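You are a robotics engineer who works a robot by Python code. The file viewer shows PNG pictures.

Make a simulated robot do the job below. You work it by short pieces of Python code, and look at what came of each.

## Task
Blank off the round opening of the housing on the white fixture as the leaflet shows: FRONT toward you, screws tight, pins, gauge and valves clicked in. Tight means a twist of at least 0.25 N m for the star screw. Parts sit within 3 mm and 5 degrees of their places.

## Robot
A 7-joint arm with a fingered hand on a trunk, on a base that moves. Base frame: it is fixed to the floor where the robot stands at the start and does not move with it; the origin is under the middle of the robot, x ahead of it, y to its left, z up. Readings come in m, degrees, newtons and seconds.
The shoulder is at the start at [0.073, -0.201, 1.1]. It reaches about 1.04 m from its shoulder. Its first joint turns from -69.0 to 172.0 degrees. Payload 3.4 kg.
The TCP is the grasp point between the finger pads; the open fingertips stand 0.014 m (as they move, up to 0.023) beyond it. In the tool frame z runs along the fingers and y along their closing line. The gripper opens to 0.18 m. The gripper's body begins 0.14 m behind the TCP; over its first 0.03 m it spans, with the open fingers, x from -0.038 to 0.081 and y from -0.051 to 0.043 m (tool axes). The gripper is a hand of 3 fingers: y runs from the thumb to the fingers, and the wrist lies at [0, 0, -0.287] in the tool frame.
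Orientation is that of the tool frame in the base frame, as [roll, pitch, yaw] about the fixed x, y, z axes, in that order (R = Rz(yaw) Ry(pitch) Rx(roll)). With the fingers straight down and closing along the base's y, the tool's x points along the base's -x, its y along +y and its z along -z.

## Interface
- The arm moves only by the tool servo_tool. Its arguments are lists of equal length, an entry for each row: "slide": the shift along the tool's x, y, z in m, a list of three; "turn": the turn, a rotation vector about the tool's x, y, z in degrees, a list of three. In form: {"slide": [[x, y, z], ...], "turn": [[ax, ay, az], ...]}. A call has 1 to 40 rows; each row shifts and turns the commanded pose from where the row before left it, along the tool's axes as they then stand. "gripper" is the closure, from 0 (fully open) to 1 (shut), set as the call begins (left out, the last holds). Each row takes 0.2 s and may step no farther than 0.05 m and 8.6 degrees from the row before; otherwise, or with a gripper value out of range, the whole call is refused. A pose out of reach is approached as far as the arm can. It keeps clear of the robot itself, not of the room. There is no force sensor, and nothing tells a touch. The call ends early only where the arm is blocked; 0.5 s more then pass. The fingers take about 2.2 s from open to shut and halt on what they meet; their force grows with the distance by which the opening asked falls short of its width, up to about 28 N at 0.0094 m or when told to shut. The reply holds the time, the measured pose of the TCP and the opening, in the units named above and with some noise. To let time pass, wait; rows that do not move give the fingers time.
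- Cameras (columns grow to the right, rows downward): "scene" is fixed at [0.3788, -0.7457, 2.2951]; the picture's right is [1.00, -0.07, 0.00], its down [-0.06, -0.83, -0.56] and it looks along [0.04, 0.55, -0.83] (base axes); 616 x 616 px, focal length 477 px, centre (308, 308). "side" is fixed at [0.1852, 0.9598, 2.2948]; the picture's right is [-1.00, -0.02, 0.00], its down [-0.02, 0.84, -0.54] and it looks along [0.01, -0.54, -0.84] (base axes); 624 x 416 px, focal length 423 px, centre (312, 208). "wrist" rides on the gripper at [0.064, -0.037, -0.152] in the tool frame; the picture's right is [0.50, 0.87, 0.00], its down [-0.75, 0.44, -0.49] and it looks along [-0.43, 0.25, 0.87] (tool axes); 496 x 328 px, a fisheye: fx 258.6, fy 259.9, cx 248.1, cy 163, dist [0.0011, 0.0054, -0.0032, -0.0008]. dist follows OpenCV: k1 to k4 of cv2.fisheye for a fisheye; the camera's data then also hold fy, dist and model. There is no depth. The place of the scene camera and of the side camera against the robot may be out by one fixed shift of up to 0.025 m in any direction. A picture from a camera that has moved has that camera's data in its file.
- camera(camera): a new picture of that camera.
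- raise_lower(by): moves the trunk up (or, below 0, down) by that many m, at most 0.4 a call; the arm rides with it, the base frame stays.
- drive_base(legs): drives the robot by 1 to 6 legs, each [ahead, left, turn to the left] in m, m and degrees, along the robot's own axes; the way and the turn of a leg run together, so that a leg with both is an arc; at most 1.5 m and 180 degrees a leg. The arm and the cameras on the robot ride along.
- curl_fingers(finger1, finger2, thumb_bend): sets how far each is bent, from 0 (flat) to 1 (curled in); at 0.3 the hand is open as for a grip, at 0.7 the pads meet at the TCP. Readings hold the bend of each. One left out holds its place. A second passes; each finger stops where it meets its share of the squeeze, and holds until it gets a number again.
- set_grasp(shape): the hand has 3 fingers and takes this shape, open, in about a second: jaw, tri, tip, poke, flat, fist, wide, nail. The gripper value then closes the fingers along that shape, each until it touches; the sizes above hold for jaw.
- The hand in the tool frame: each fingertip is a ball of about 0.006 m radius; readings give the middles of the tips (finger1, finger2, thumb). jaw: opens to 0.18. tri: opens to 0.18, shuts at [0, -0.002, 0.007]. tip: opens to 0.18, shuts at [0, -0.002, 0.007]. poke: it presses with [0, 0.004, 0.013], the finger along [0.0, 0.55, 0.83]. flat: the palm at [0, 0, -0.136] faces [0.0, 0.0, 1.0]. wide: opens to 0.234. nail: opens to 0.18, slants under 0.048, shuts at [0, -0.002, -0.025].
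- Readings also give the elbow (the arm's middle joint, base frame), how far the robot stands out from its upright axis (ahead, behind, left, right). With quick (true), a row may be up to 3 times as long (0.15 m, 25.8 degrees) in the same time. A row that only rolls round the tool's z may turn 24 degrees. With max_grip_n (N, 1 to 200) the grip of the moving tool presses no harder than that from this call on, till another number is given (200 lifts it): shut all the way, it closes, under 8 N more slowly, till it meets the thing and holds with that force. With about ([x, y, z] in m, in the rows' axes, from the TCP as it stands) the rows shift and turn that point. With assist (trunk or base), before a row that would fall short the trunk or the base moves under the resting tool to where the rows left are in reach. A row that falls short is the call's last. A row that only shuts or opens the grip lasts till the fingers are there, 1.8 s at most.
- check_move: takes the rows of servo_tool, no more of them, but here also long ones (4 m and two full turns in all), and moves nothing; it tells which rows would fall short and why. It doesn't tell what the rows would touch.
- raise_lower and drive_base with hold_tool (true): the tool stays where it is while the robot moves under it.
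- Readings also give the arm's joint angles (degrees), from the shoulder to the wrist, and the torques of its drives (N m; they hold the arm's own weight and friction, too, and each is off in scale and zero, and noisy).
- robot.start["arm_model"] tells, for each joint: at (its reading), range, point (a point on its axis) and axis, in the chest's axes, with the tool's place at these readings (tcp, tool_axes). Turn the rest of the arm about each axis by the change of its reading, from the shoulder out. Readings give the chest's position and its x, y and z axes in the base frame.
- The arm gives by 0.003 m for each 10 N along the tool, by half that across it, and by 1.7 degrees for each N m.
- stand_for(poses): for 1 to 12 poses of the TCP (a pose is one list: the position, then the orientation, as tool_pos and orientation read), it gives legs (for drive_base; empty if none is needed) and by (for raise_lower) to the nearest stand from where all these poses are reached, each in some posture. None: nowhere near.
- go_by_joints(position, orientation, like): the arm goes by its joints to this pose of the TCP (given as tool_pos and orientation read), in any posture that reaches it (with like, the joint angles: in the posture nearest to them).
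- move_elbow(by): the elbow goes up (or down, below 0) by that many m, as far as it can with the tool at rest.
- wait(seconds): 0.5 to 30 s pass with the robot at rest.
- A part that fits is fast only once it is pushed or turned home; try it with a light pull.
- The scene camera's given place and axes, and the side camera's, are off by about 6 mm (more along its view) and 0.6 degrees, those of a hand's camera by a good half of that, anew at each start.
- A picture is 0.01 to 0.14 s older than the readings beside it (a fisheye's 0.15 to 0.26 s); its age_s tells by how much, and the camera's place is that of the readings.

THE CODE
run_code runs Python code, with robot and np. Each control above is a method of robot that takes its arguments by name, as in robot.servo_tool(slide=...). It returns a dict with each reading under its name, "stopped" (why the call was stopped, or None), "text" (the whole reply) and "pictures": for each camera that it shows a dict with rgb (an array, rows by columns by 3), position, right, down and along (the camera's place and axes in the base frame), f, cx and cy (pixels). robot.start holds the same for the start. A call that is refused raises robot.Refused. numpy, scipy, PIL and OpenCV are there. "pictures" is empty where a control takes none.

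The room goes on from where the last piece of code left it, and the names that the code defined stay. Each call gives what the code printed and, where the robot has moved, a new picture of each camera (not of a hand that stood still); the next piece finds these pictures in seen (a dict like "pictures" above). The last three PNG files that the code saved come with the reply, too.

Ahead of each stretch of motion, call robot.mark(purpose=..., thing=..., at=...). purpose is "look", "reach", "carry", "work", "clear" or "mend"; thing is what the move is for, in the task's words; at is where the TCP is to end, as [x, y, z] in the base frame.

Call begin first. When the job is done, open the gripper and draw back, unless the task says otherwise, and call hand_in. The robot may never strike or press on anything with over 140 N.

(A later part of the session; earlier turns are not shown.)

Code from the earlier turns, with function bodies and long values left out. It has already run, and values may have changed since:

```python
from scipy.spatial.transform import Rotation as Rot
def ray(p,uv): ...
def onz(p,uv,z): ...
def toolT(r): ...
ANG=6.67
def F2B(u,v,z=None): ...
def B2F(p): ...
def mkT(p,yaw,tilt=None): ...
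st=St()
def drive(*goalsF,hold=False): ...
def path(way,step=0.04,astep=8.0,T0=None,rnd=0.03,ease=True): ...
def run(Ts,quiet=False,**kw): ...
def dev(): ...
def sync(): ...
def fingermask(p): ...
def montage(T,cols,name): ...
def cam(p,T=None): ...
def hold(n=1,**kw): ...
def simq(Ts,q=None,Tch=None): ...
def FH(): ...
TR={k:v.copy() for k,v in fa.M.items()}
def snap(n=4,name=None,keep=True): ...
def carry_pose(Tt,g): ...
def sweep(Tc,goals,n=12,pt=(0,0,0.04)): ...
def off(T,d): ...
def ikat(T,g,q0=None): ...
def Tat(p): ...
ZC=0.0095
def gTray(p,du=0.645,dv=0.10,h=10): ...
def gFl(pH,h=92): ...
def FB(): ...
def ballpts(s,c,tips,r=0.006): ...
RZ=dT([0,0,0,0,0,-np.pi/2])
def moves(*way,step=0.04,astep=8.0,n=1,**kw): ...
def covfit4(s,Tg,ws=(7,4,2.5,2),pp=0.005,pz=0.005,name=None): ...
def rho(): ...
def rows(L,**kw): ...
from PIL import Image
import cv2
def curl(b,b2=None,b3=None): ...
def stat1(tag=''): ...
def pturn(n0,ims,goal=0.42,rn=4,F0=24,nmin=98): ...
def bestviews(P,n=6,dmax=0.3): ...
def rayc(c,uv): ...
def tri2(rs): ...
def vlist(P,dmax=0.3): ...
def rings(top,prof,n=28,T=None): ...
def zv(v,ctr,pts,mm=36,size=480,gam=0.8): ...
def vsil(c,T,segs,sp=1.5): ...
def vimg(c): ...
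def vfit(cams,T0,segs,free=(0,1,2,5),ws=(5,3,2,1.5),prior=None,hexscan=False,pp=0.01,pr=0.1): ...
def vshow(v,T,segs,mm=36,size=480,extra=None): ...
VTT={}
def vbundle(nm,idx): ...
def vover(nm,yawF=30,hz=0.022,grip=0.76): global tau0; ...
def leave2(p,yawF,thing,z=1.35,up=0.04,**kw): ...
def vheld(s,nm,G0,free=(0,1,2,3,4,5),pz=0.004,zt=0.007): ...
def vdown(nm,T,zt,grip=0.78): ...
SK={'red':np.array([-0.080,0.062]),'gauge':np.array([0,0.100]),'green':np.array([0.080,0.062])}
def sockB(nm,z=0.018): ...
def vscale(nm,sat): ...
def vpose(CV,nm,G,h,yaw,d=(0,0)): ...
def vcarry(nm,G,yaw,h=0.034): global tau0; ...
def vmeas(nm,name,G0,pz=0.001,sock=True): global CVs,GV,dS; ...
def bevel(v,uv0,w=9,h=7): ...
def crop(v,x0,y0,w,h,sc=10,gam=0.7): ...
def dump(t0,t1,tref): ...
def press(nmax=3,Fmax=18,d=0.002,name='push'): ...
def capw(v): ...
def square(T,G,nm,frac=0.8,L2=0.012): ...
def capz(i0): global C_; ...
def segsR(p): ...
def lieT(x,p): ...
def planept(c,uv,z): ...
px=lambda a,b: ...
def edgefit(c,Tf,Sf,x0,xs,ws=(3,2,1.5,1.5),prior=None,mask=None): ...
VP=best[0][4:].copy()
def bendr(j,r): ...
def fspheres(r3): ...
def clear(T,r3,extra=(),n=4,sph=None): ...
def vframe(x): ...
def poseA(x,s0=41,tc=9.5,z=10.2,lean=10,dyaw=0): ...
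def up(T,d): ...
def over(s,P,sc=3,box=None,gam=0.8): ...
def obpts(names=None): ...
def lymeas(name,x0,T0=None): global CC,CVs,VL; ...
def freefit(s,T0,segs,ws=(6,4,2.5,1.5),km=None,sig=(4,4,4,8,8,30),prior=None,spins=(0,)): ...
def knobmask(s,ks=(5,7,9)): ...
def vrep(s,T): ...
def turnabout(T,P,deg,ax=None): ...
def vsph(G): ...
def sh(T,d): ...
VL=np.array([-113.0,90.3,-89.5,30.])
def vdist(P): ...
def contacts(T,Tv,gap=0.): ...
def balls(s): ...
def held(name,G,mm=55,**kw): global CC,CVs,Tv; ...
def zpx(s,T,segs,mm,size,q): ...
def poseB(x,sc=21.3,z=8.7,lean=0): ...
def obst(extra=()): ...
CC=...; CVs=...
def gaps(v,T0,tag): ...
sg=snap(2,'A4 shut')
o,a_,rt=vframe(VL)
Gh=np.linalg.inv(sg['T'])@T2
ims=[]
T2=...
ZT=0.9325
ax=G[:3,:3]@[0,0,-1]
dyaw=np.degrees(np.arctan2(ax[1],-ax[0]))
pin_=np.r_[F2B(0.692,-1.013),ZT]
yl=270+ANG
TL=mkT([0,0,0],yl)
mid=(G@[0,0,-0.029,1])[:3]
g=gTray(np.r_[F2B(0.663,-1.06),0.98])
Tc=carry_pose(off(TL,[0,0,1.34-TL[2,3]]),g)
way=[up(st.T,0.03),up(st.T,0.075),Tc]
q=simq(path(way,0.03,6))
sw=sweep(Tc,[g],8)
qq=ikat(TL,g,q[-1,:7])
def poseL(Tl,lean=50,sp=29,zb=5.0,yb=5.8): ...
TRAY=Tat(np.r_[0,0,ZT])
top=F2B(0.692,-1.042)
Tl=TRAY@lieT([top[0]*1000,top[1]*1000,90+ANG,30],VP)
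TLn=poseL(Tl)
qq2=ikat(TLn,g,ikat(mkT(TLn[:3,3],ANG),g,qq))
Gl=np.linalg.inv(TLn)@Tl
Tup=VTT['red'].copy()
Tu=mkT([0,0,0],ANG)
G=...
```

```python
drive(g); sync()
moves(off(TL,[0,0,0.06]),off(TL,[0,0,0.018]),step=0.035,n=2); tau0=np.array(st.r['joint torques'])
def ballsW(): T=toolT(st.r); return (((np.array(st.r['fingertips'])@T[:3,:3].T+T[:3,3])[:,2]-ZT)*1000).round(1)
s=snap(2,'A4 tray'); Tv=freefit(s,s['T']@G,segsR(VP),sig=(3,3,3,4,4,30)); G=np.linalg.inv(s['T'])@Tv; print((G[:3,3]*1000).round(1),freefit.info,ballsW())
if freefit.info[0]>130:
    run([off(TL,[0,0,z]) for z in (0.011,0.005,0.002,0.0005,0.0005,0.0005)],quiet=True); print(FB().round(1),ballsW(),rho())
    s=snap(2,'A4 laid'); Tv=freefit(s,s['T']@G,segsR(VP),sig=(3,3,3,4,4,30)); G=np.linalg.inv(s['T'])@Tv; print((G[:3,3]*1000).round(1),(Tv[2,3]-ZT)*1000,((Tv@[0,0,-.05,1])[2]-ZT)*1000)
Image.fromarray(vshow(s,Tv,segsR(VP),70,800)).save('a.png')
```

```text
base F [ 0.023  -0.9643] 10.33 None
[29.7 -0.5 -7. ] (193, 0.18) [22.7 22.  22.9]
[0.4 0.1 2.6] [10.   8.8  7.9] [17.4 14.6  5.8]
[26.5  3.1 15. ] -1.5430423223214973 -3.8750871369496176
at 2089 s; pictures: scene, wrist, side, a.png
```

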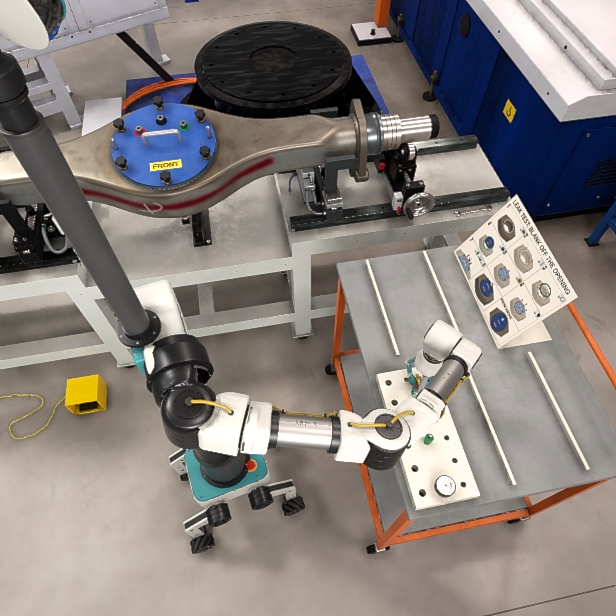

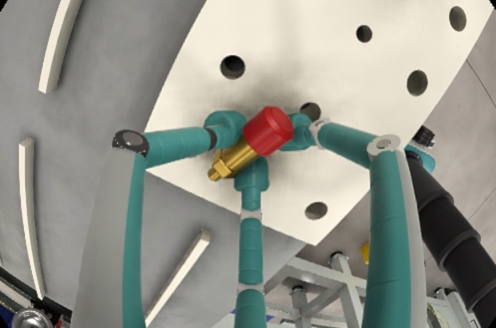

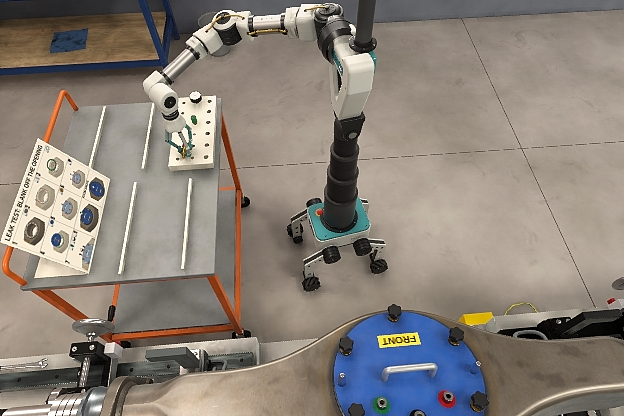

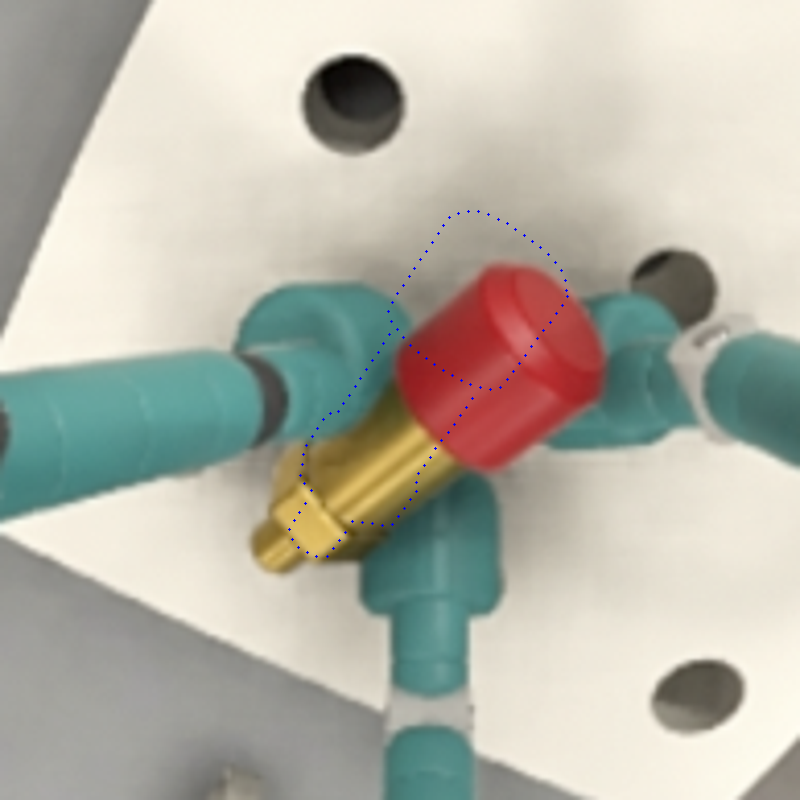

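```python
s=snap(3,'A4 tipped'); c=cam(s)
best=None
for pit in (15,25,35):
  for zz in (-4,-10):
    # initial guess from two picked points
    a1=zpx(s,Tv,segsR(VP),70,800,(555,315)); a2=zpx(s,Tv,segsR(VP),70,800,(272,550))
    Ti=np.linalg.inv(s['T']); o_=(Ti@np.r_[c['position'],1])[:3]; d1=Ti[:3,:3]@ray(c,a1)[0]; d2=Ti[:3,:3]@ray(c,a2)[0]
    z2=(zz+12)/1000; z1=z2-0.069*np.sin(np.radians(pit)); p1=o_+d1*(z1-o_[2])/d1[2]; p2=o_+d2*(z2-o_[2])/d2[2]
    z=(p1-p2)/np.linalg.norm(p1-p2); x=np.cross([0,1,0],z); x/=np.linalg.norm(x); G0=np.eye(4); G0[:3,:3]=np.c_[x,np.cross(z,x),z]; G0[:3,3]=p1
    T=freefit(s,s['T']@G0,segsR(VP),spins=(0,30),sig=(5,5,6,8,8,30)); sc=freefit.info[0]/(0.1+freefit.info[1])
    if best is None or sc>best[0]: best=(sc,T,freefit.info)
T=best[1]; G=np.linalg.inv(s['T'])@T; print(best[2],(G[:3,3]*1000).round(1),((G@[0,0,-.069,1])[:3]*1000).round(1),'pitch',np.degrees(np.arcsin(T[2,2])).round(1),'heights',(T[2,3]-ZT)*1000,((T@[0,0,-.069,1])[2]-ZT)*1000)
Gi=np.linalg.inv(G); P=(np.array(st.r['fingertips'])@Gi[:3,:3].T+Gi[:3,3])*1000; print('gap',(vdist(P)-6).round(1),'s',(-P[:,2]).round(1),(np.array(st.r['fingertips'])*1000).round(1).tolist())
Image.fromarray(vshow(s,T,segsR(VP),60,800,ballpts(s,c,st.r['fingertips']))).save('a.png')
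```

```text
(187, 0.13) [ 26.3   6.9 -15.2] [-38.5  -8.    3.3] pitch 15.5 heights 28.7057066669264 10.291181571567943
gap [ 0.1 -0.3  0.1] s [17.4 40.8 32.8] [[12.0, 12.6, 4.4], [-11.7, 8.8, 5.6], [0.4, -5.8, 6.5]]
at 2089 s; pictures: a.png
```

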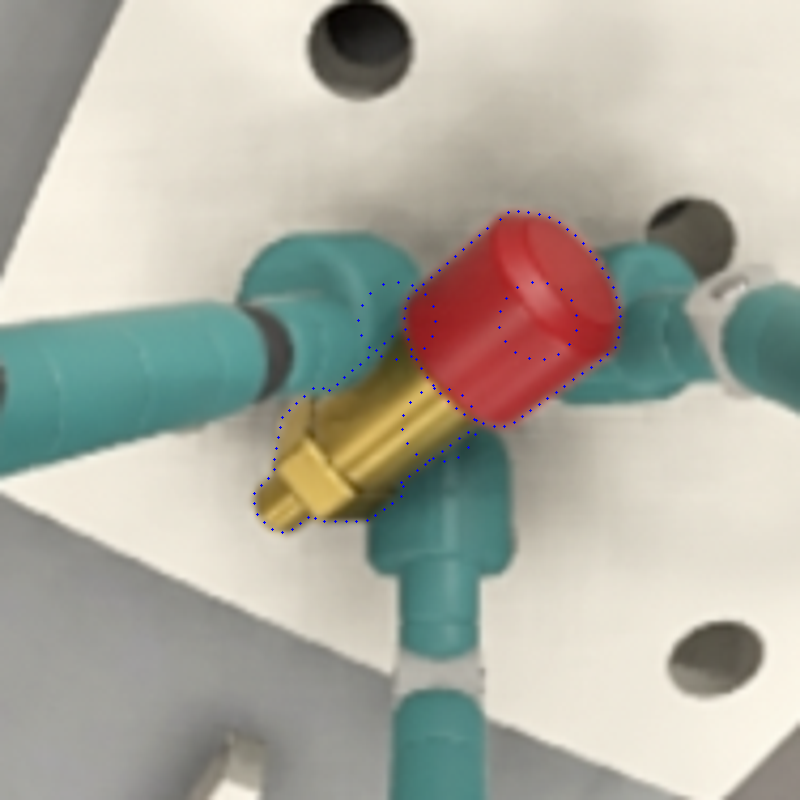

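```python
curl(bendr(0,31),bendr(1,25),bendr(2,15)); curl(bendr(0,40),bendr(1,33),bendr(2,23)); hold(2,quiet=True); print(FB().round(1),ballsW(),rho())
def trayfit(name,x0,show=True):
    global VLw,Tv
    s=snap(3,name); c=cam(s)
    x=edgefit(c,lambda y:Tat([0,0,ZT+y[4]/1000])@lieT(y[:4],VP),lambda y:segsR(VP),np.r_[x0[:4],0.],np.r_[8,8,10.,30,2],ws=(8,6,4,2.5,1.5)); VLw=x; Tv=Tat([0,0,ZT+x[4]/1000])@lieT(x[:4],VP); G=np.linalg.inv(s['T'])@Tv
    print('lies',B2F(x[:2]/1000).round(4),(x[2]-ANG).round(1),'dz',x[4].round(1),edgefit.info,' top in tool',(G[:3,3]*1000).round(1),'tip',((G@[0,0,-0.069,1])[:3]*1000).round(1))
    Image.fromarray(vshow(s,Tv,segsR(VP),60,800,ballpts(s,c,s['rd']['fingertips']))).save('a.png'); return s,G
tp=(st.T@[0.030,0,0,1])[:2]*1000
s,G=trayfit('tray lying',[tp[0],tp[1],90+ANG,30])
```

```text
[-0.3 -0.4  3.8] [7.3 7.2 6.5] [40.5 33.9 21.3]
lies [ 0.6923 -1.0375] 91.5 dz 3.7 (125, 0.59)  top in tool [27.  -0.9 -2.7] tip [-41.9   0.6  -0. ]
at 2094 s; pictures: scene, wrist, side, a.png
```

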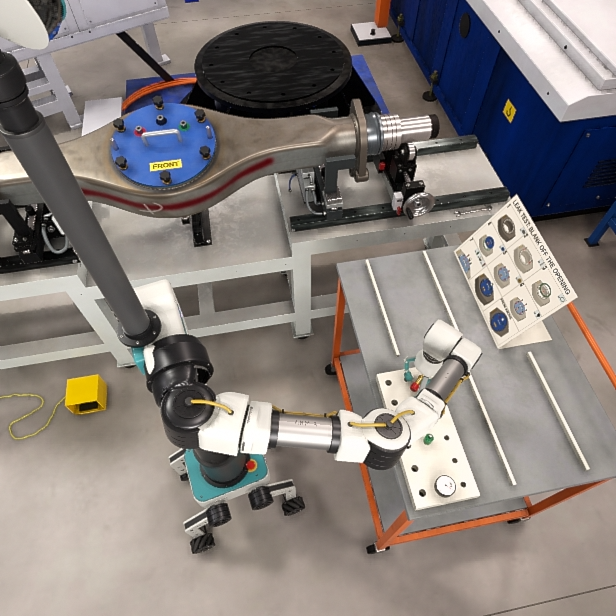

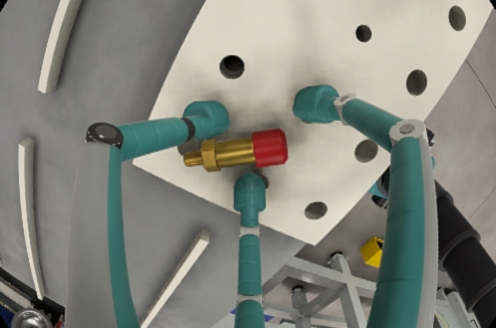

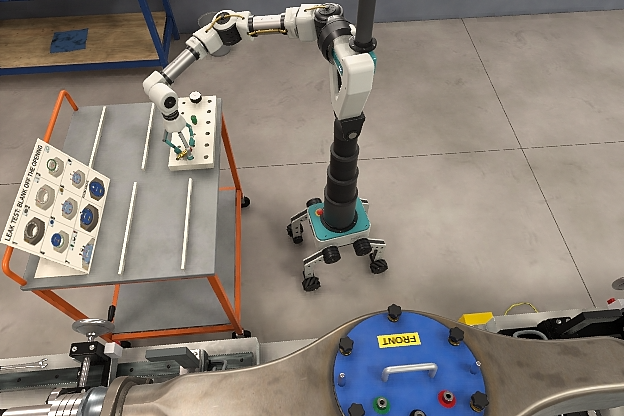

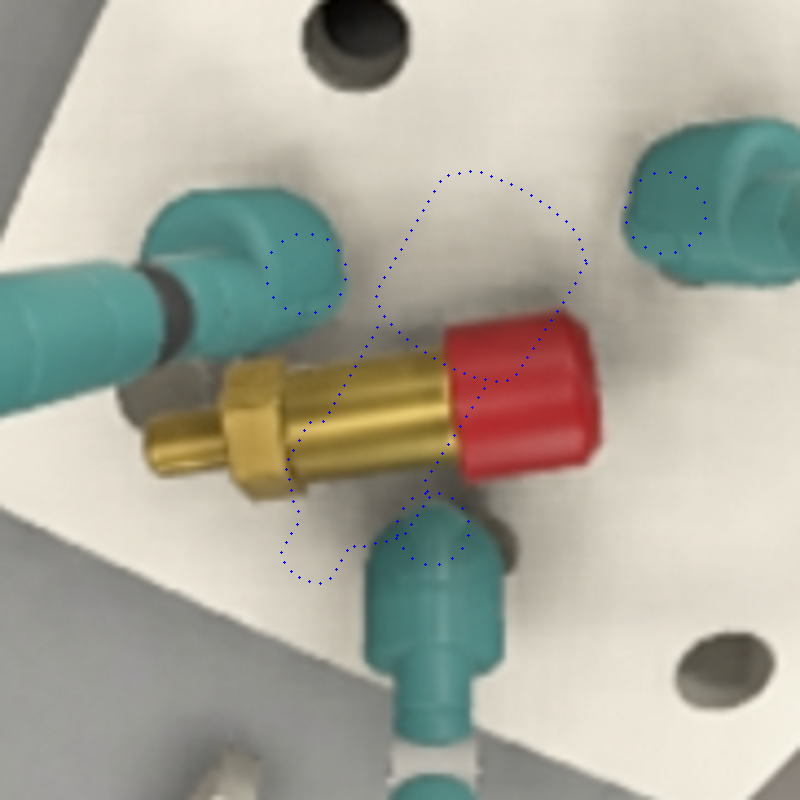

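```python
c=cam(s); a1=onz(c,zpx(s,Tv,segsR(VP),60,800,(590,390)),ZT+0.015); a2=onz(c,zpx(s,Tv,segsR(VP),60,800,(145,447)),ZT+0.012); a1=np.ravel(a1); a2=np.ravel(a2); print(a1,a2,np.linalg.norm(a1-a2))
s,G=trayfit('tray lying',[a1[0]*1000,a1[1]*1000,np.degrees(np.arctan2(*(a2-a1)[[1,0]])),30])
TLn=poseL(Tv); g=(0.023,-0.9643,10.33)
Ta=off(st.T,[0,0,0.05]); Tb=off(TLn,[0,0,0.05]); Ts=path([Ta,Tb,TLn]); q=simq(Ts); print(q[[0,-1]].round(2),q[:,7].max())
S=fspheres((22,22,30)); P=S[:,:3]@TLn[:3,:3].T/1000+TLn[:3,3]; print(np.c_[np.array([B2F(p) for p in P])[[3,5,9,12,14,18,20,24,27,29,33,39,45,46,48]].round(3),S[[3,5,9,12,14,18,20,24,27,29,33,39,45,46,48],3]])
```

```text
[ 0.7174 -0.1985  0.9475] [ 0.7656 -0.1487  0.9445] 0.06937721225991401
lies [ 0.6681 -1.0195] 39.5 dz 2.0 (271, 0.24)  top in tool [ 8.8 23.2 -0.6] tip [-34.7 -30.4   1. ]
[[  82.21   30.3   -98.84   60.41  -89.91   75.49   41.15    0.      0.45   -1.26    1.34]
 [  69.29   55.95  -96.46   97.2  -139.03   22.75   41.91    0.      0.36   -1.41    1.3 ]] 0.0005921660497879044
[[ 0.693 -1.033  0.941 11.5  ]
 [ 0.684 -1.048  0.95   7.5  ]
 [ 0.669 -1.09   0.965 11.5  ]
 [ 0.634 -1.098  1.004 11.   ]
 [ 0.61  -1.103  1.031 11.   ]
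 [ 0.66  -0.993  0.941 11.5  ]
 [ 0.643 -0.999  0.95   7.5  ]
 [ 0.6   -1.005  0.965 11.5  ]
 [ 0.585 -1.038  1.004 11.   ]
 [ 0.575 -1.06   1.031 11.   ]
 [ 0.703 -0.991  0.981 11.5  ]
 [ 0.684 -1.006  1.041 11.5  ]
 [ 0.579 -1.093  1.066 46.   ]
 [ 0.559 -1.109  1.088 46.   ]
 [ 0.651 -1.117  1.081 25.   ]]
at 2094 s; pictures: a.png
```

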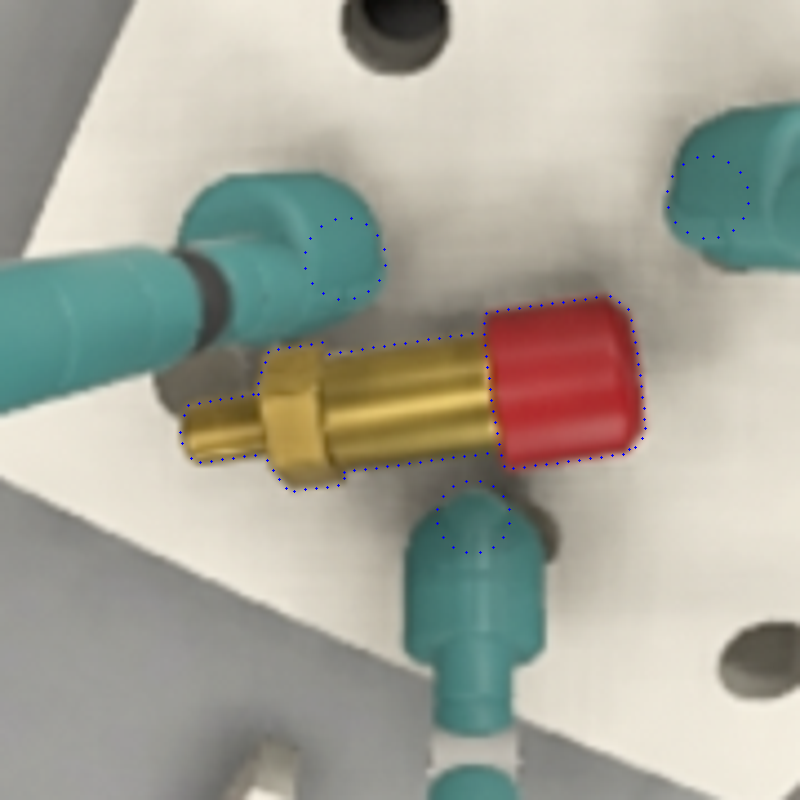

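```python
def poseL2(Tl,lean=48,sp=37):
    "the centre between the fingertips on the valve's axis"
    a=-Tl[:3,2].copy(); a[2]=0; a/=np.linalg.norm(a); T=mkT([0,0,0],np.degrees(np.arctan2(a[1],a[0]))-90); T[:3,:3]=Rot.from_rotvec(-np.cross([0,0,1],a)*np.radians(lean)).as_matrix()@T[:3,:3]
    T[:3,3]=(Tl@[0,0,-sp/1000,1])[:3]-T[:3,:3]@[0,0,0.007]; return T
TLn=poseL2(Tv); robot.mark(purpose='mend',thing='red valve',at=[round(float(x),3) for x in TLn[:3,3]])
st.r=robot.curl_fingers(finger2=bendr(1,39),thumb_bend=bendr(2,25))
run([off(st.T,[0,0,0.012]),off(st.T,[0,0,0.032])],quiet=True)
moves(off(TLn,[0,0,0.055]),off(TLn,[0,0,0.030]),step=0.025,gripper=0.83,max_grip_n=200,n=3); tau0=np.array(st.r['joint torques']); print(st.r['joint angles'],rho(),ballsW(),dev())
s,G=trayfit('lean hover',VLw)
```

```text
[76.1, 56.1, -98.6, 98.7, -128.5, 27.4, 35.6] [21.8 21.5 22.3] [35.2 36.  59.8] [ 0.64 -0.63  0.29 -0.07  0.21 -0.22]
lies [ 0.6661 -1.0219] 39.9 dz 0.4 (208, 0.13)  top in tool [ 0.8 49.6 -2.1] tip [-0.   4.8 50.3]
at 2099 s; pictures: scene, wrist, side, a.png
```

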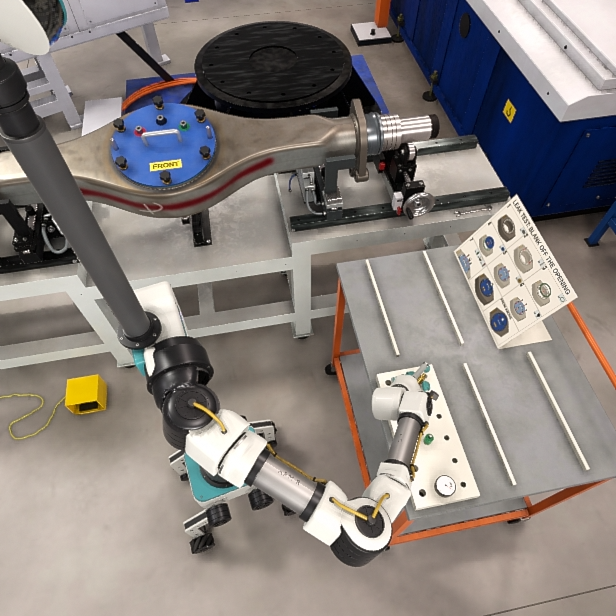

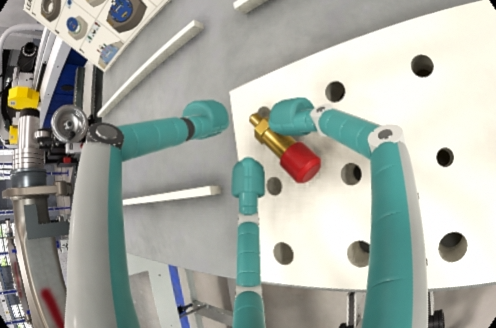

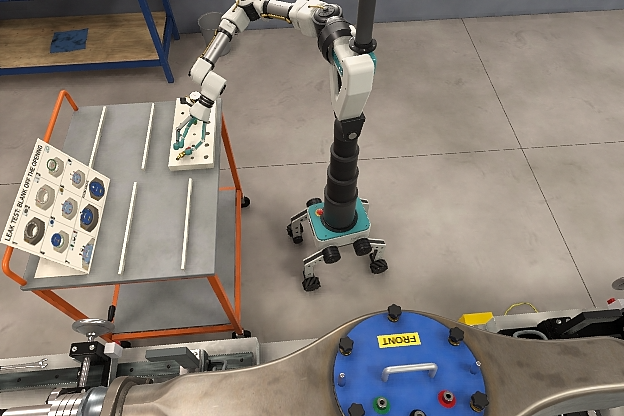

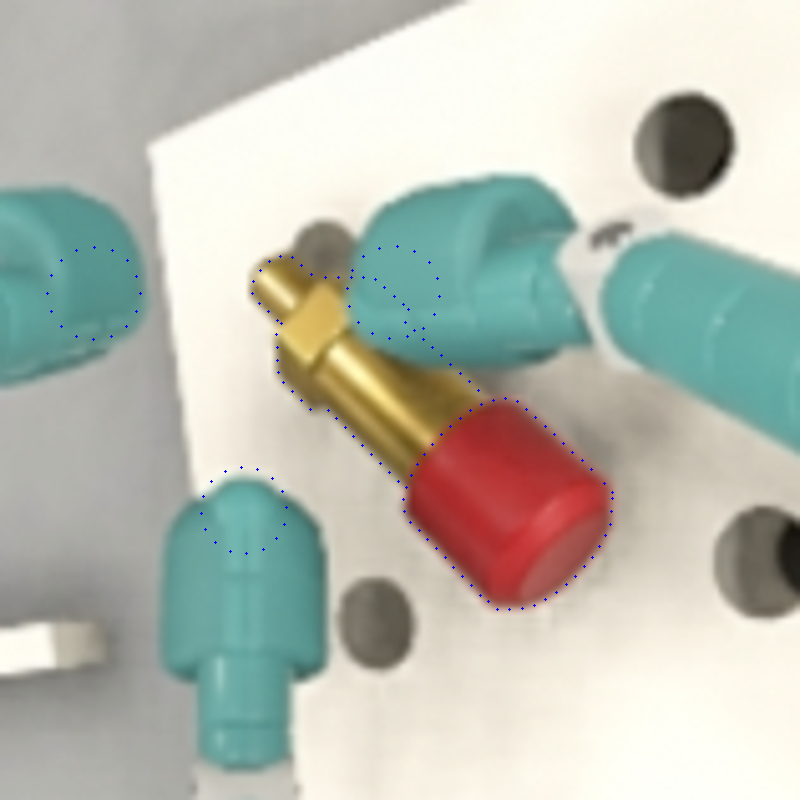

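```python
TLn=poseL2(Tv)
run([off(TLn,[0,0,z]) for z in (0.022,0.014,0.008,0.005,0.005,0.005)],quiet=True); print(FB().round(1),ballsW(),dev())
s,G=trayfit('lean low',VLw); Gi=np.linalg.inv(G); P=(np.array(st.r['fingertips'])@Gi[:3,:3].T+Gi[:3,3])*1000; print('gap',(vdist(P)-6).round(1),'s',(-P[:,2]).round(1)); print('to go',((poseL2(Tv)[:3,3]-st.T[:3,3])*1000).round(1))
```

```text
[-0.9 -0.7  1.4] [ 8.6  9.5 33.3] [ 2.07 -1.36  0.5   0.06  0.36 -0.25]
lies [ 0.6646 -1.0199] 39.5 dz 0.9 (230, 0.16)  top in tool [ -2.3  27.3 -18. ] tip [ -2.1 -17.6  34.5]
gap [6.4 2.  5. ] s [29.5 29.7 51.4]
to go [-1.5  1.7 -4.5]
at 2100 s; pictures: scene, wrist, side, a.png
```

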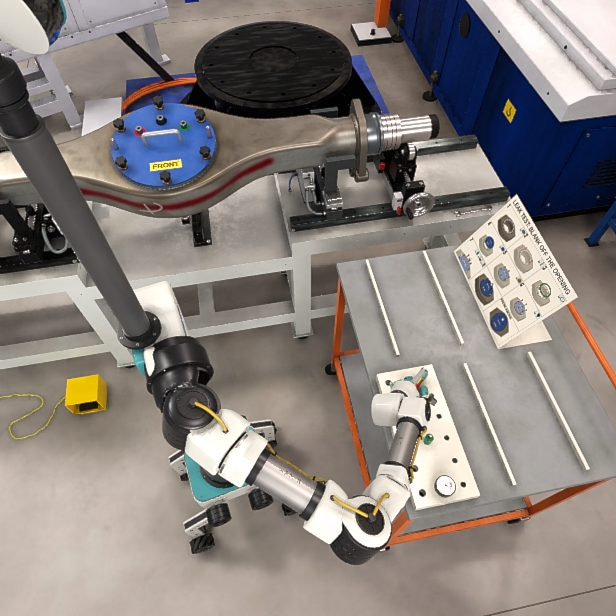

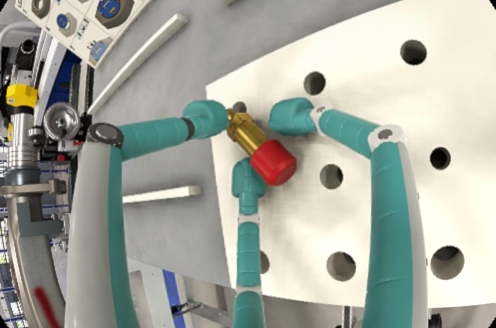

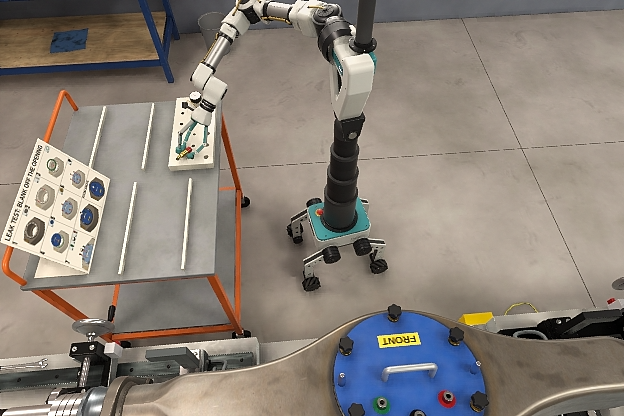

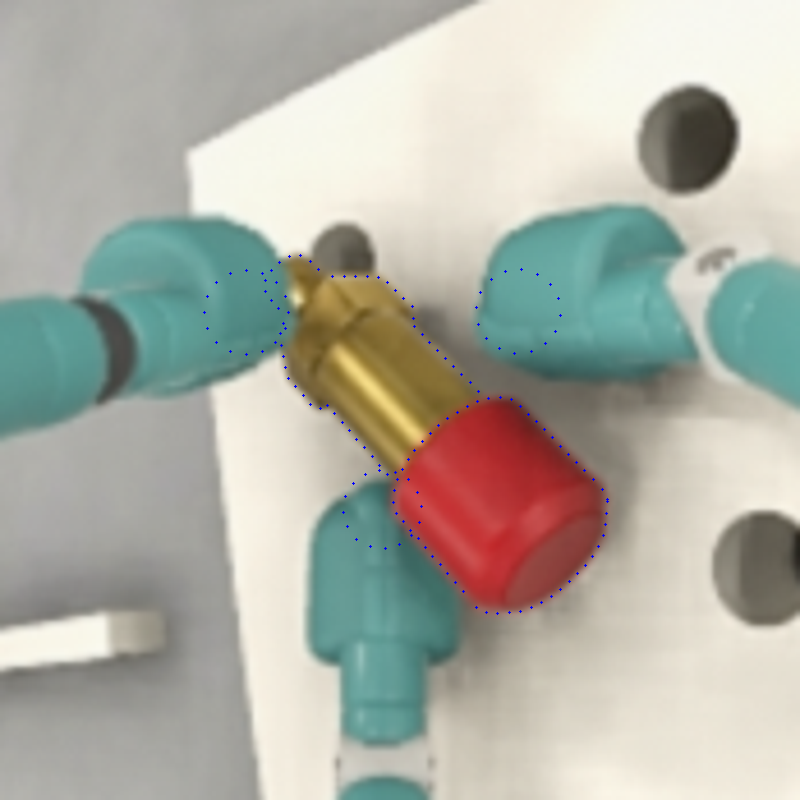

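```python
Tf=poseL2(Tv); G0=np.linalg.inv(Tf)@Tv
run([off(Tf,[0,0,0.0035]),off(Tf,[0,0,0.003])],quiet=True)
run([off(Tf,[0,0,z]) for z in (0.0005,0,0,0,0)],quiet=True,gripper=0.965,max_grip_n=10); print('shut',FB().round(1),ballsW(),rho()); sg=snap(1,'lean shut')
run([off(Tf,[0,0,z]) for z in (0.003,0.009,0.016,0.016,0.016)],quiet=True); print('up',FB().round(1),ballsW(),rho())
def held2(name,G,mm=60,**kw):
    global Tv
    s=snap(3,name); Tv=freefit(s,s['T']@G,segsR(VP),**kw); G=np.linalg.inv(s['T'])@Tv; Gi=np.linalg.inv(G); P=(np.array(st.r['fingertips'])@Gi[:3,:3].T+Gi[:3,3])*1000
    print(' top',(G[:3,3]*1000).round(1),'tip',((G@[0,0,-.069,1])[:3]*1000).round(1),'angle',np.degrees(np.arccos(-G[2,2])).round(1),freefit.info,'gap',(vdist(P)-6).round(1),'s',(-P[:,2]).round(1),'z',((Tv[2,3]-ZT)*1000).round(1),(((Tv@[0,0,-.069,1])[2]-ZT)*1000).round(1))
    Image.fromarray(vshow(s,Tv,segsR(VP),mm,900,ballpts(s,cam(s),st.r['fingertips']))).save('a.png'); return s,G
s,G=held2('lean lifted',G0,spins=(-20,0,20),ws=(9,6,4,2.5,1.5))
Image.fromarray(crop(sg,170,70,170,130,5)).save('b.png')
```

```text
shut [0.4 0.9 2.7] [12.2 10.5 25.2] [13.3 14.6 12.2]
up [ 0.  -0.4  0.1] [23.7 23.5 36.4] [14.3 14.6  9.4]
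 top [ -2.3  20.4 -23.8] tip [  0.7 -14.1  35.9] angle 30.1 (185, 0.16) gap [-1.4 -2.2 -3.8] s [32.9 33.2 40.2] z 33.5 19.0
at 2103 s; pictures: scene, wrist, side, a.png, b.png
```

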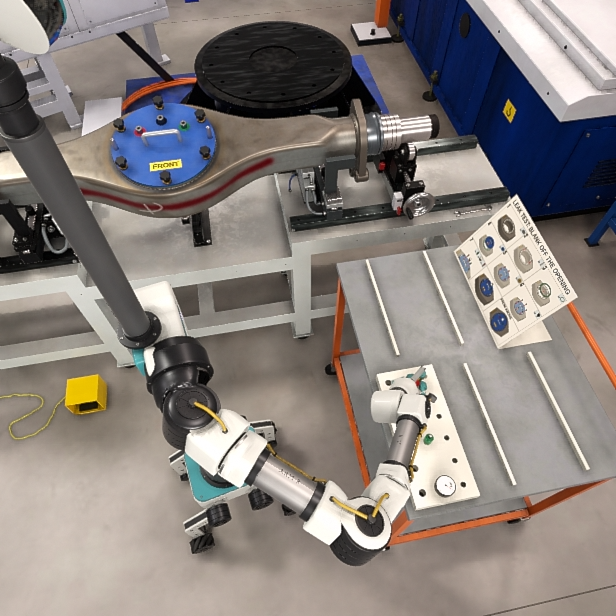

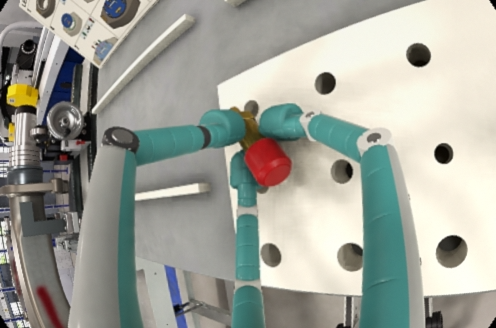

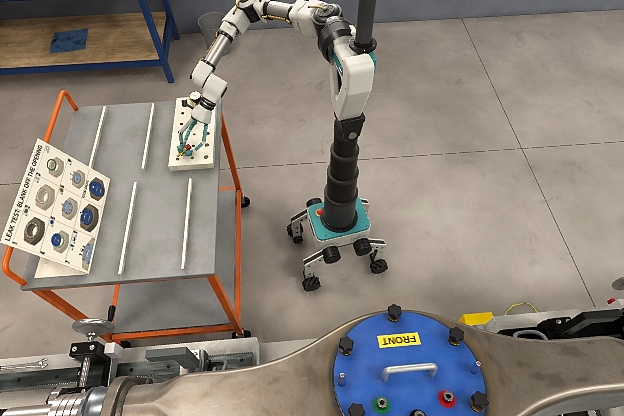

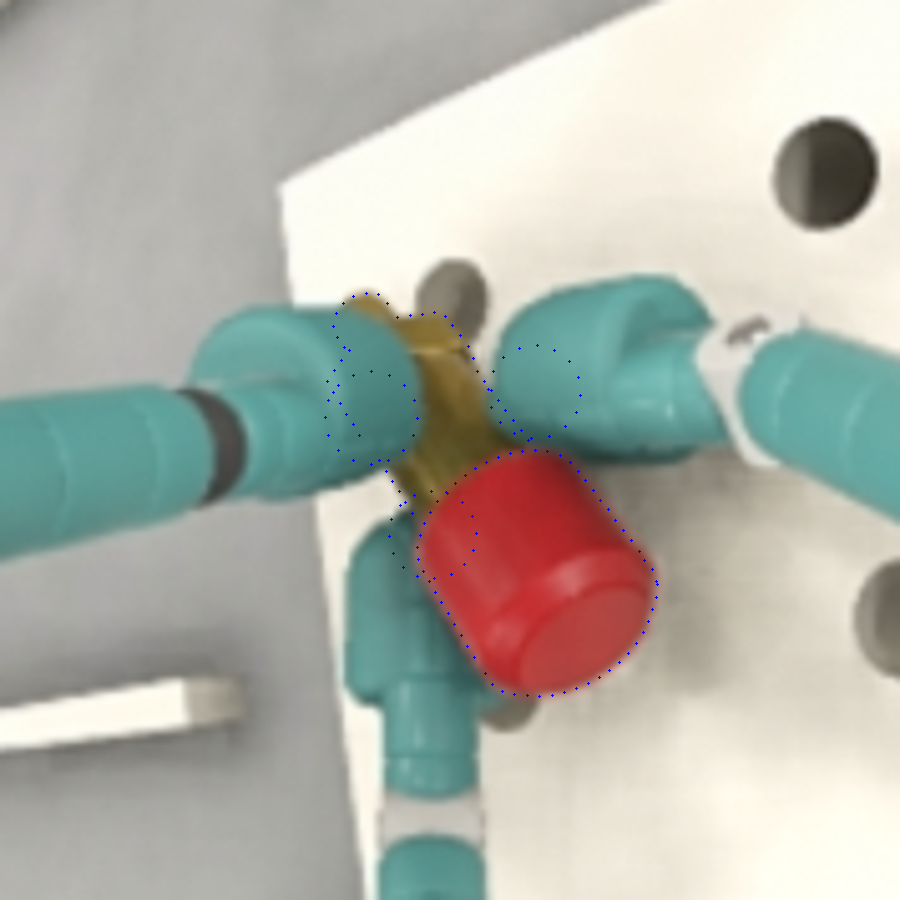

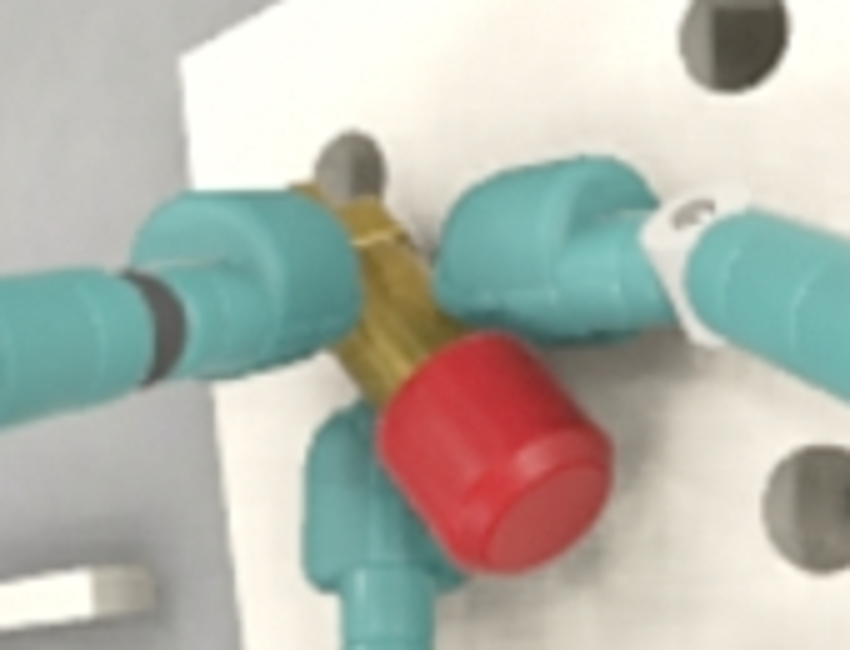

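```python
def vposeT(nm,G,h,az,d=(0,0),L=0.0542,CCx=None):
    "part square to the cover, foot h above the socket, the thumb's side toward azimuth az"
    CCx=CC if CCx is None else CCx
    T=CCx@mkT([0,0,0],az-90); ax=T[:3,:3]@G[:3,2]; T[:3,:3]=Rot.align_vectors([CCx[:3,2]],[ax])[0].as_matrix()@T[:3,:3]
    T[:3,3]=(CCx@np.r_[SK[nm]+np.array(d),0.018+h,1])[:3]-T[:3,:3]@(G@[0,0,-L,1])[:3]; return T
gF=gFl(np.r_[SK['red'],ZC]); azV=15
Ti=vposeT('red',G,0.008,azV); print(clear(Ti,(14,14,10)),clear(Ti,(28,28,28)))
Tc=carry_pose(vposeT('red',G,0.085,azV),gF); T1=off(st.T,[0,0,0.07])
q=simq(path([T1,Tc],0.035,7)); print(q[::4].round(0),q[-1].round(2),Tc[:3,3].round(3)); sw=sweep(Tc,[gF],8,pt=(0,-0.014,0.036)); print(sw[:,2].min(),sw[:,3].max(),sw[:,4].max()); ikat(Ti,gF,q[-1,:7])
if q[:,7].max()<1 and abs(q[:,6]).max()<165 and abs(q[:,4]).max()<160:
    robot.mark(purpose='carry',thing='red valve',at=[round(float(x),3) for x in Ti[:3,3]])
    moves(T1,Tc,step=0.035,astep=7,n=3); print(st.r['joint angles'],rho())
    s,G=held2('lean high',G,ws=(9,6,4,2.5,1.5))
```

```text
[(14.3, 'sock red', 30), (29.2, 'hbend', 3), (30.8, 'hbar', 3), (31.2, 'hfoot', 3)] [(12.8, 'sock red', 30), (20.5, 'hbend', 3), (22.4, 'hbar', 3), (23.3, 'cover', 30)]
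[[  75.   56.  -98.   99. -130.   27.   36.    0.    0.   -1.    1.]
 [  85.   57.  -95.  102. -112.   42.   40.    0.    0.   -1.    1.]
 [  91.   53.  -91.   94.  -96.   57.   55.    0.    0.   -1.    1.]
 [  95.   48.  -88.   82.  -82.   70.   70.    0.    0.   -1.    1.]
 [  99.   43.  -86.   68.  -70.   81.   85.    0.    0.   -1.    1.]] [100.61  40.51 -85.29  59.52 -63.84  86.61  96.     0.     0.42  -1.33   1.45] [ 0.754 -0.164  1.31 ]
1.2732547029510175 -0.36538404208594444 0.3726383805518541
(np.float64(-0.19602761123779983), np.float64(-0.6556188502976253), 92) [ 94.  41. -86.  61. -65.  80.  93.] 0.0 elbow [ 0.22 -0.31  1.41] wrist [0.07 0.01 1.48]
[100.2, 41.4, -85.2, 61.9, -64.3, 85.5, 97.3] [14.3 13.   9.6]
 top [ -0.5  18.6 -25. ] tip [  0.5 -12.5  36.6] angle 26.8 (170, 0.16) gap [-2.1 -3.1 -3.6] s [32.9 33.2 40.1] z 407.8 340.7
at 2108 s; pictures: scene, wrist, side, a.png
```

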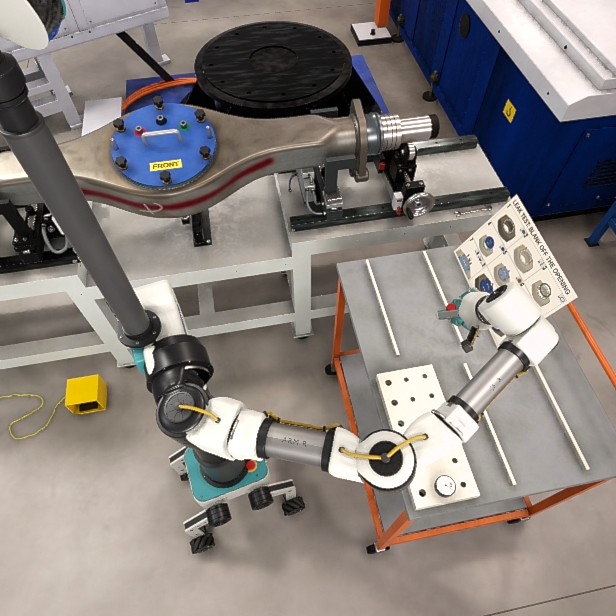

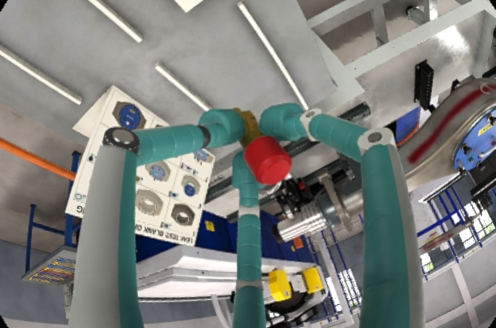

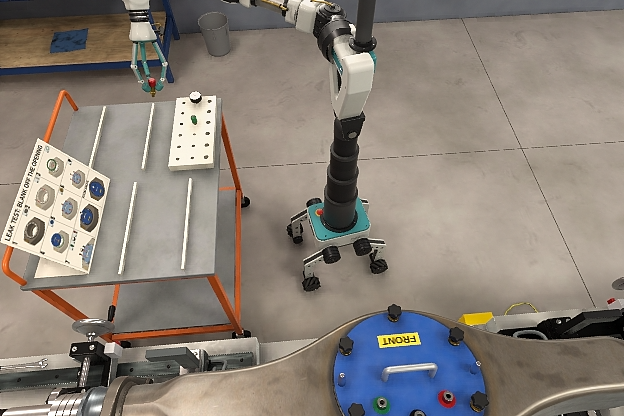

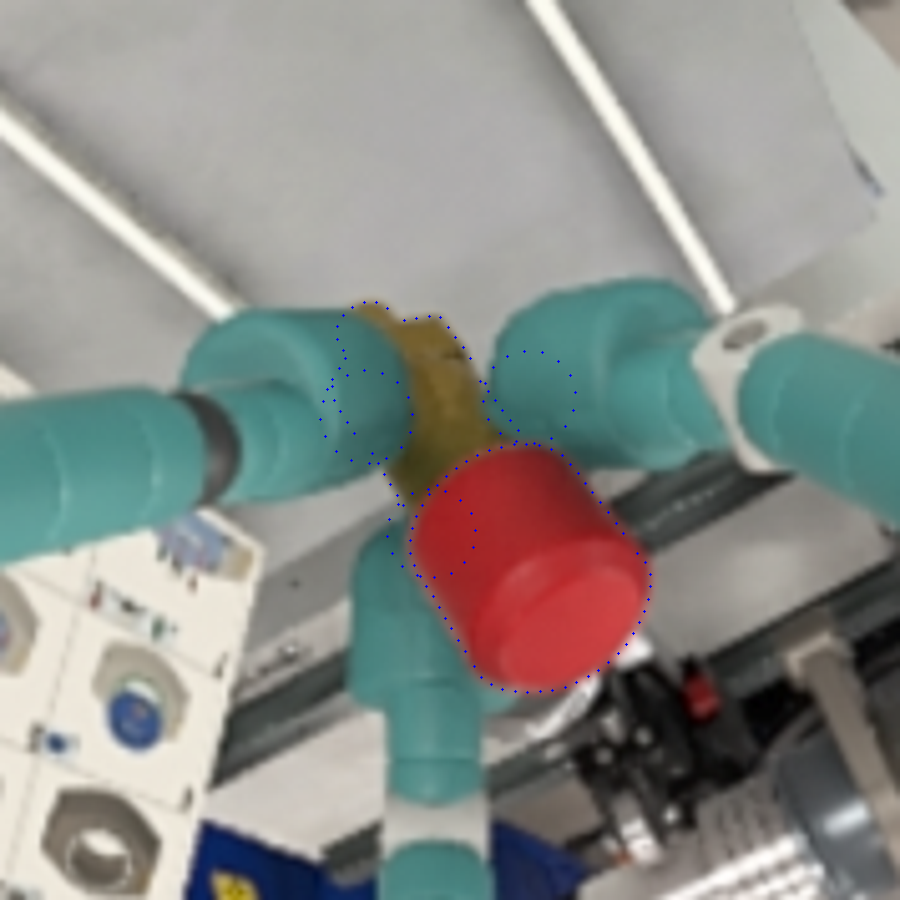

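```python
drive(gF); sync()
moves(vposeT('red',G,0.06,azV),vposeT('red',G,0.030,azV),step=0.025,n=4); tau0=np.array(st.r['joint torques'])
def sockfit(s,nm,CC0):
    "refine the cover frame's shift from the socket's rings"
    c=cam(s); I=c['rgb'].astype(np.float32); fm=cv2.dilate(fingermask(c).astype(np.uint8),np.ones((3,3)))
    if sockfit.T is not None:
        cv2.fillPoly(fm,[cv2.convexHull(vsil(c,sockfit.T,sockfit.segs,1.0)[1].round().astype(np.int32))],1); fm=cv2.dilate(fm,np.ones((3,3)))
    segs=[(0,11.3,0.01,11.3,48,0),(17.99,21,18,21,48,1)]
    Tf=lambda y:CC0@Tat(np.r_[SK[nm]+y[:2]/1000,0.018+y[2]/1000])
    y=edgefit(c,Tf,lambda y:segs,np.zeros(3),np.r_[3,3,1.0],ws=(4,2.5,1.5),mask=fm); return y,edgefit.info
def imeas(nm,name,G,segs,L=0.0542,Ls=0.069,mm=45,sig=(3,3,3,4,4,20)):
    global CVs,CC,Tv,dSK
    s=snap(4,name); CVs=covfit4(s,CVs,pp=0.004,pz=0.0003); CC=CVs@RZ
    Tv=freefit(s,s['T']@G,segs,sig=sig,ws=(4,2.5,1.5)); G=np.linalg.inv(s['T'])@Tv; inf=freefit.info
    sockfit.T=Tv; sockfit.segs=segs; y,inf2=sockfit(s,nm,CC); dSK=y/1000
    Tc=np.linalg.inv(CC)@Tv; o=np.r_[SK[nm],0.018]
    imeas.tip=(Tc@[0,0,-Ls,1])[:3]-o; imeas.foot=(Tc@[0,0,-L,1])[:3]-o; imeas.lean=np.degrees(Tc[:2,2])
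    print(' tip',(imeas.tip*1000).round(1),'foot',(imeas.foot*1000).round(1),'lean',imeas.lean.round(1),inf,'| socket shift',y.round(1),inf2,'| top in tool',(G[:3,3]*1000).round(1),'F',FH().round(1),rho(),dev()[:3])
    sp=rings(o+dSK,[(0,11.3),(0,5.6),(18,21)])@CC[:3,:3].T+CC[:3,3]; ctr=(Tv@[0,0,-L,1])[:3]; P=vsil(cam(s),Tv,segs,2.5)[0]@Tv[:3,:3].T+Tv[:3,3]
    montage([zv(s,ctr,np.vstack([P,sp]),mm,850),zv(s,ctr,None,mm,850,0.65)],2,'a.png'); return s,G
s,G=imeas('red','red2 hover',G,segsR(VP))
```

```text
base F [-0.1919 -0.6477] 89.43 None
  cover [2.1 0.7 0.9] turn -0.59 n [53, 3, 0] med 0.05
 tip [-1.1 -0.8 14. ] foot [-0.7 -0.7 28.8] lean [1.4 0.5] (169, 0.21) | socket shift [-1.1 -0.  -0.4] (138, 0.13) | top in tool [ -0.8  17.5 -25.8] F [0. 0. 0.] [13.7 13.   9.6] [ 1.3  -0.73 -1.43]
at 2114 s; pictures: scene, wrist, side, a.png
```

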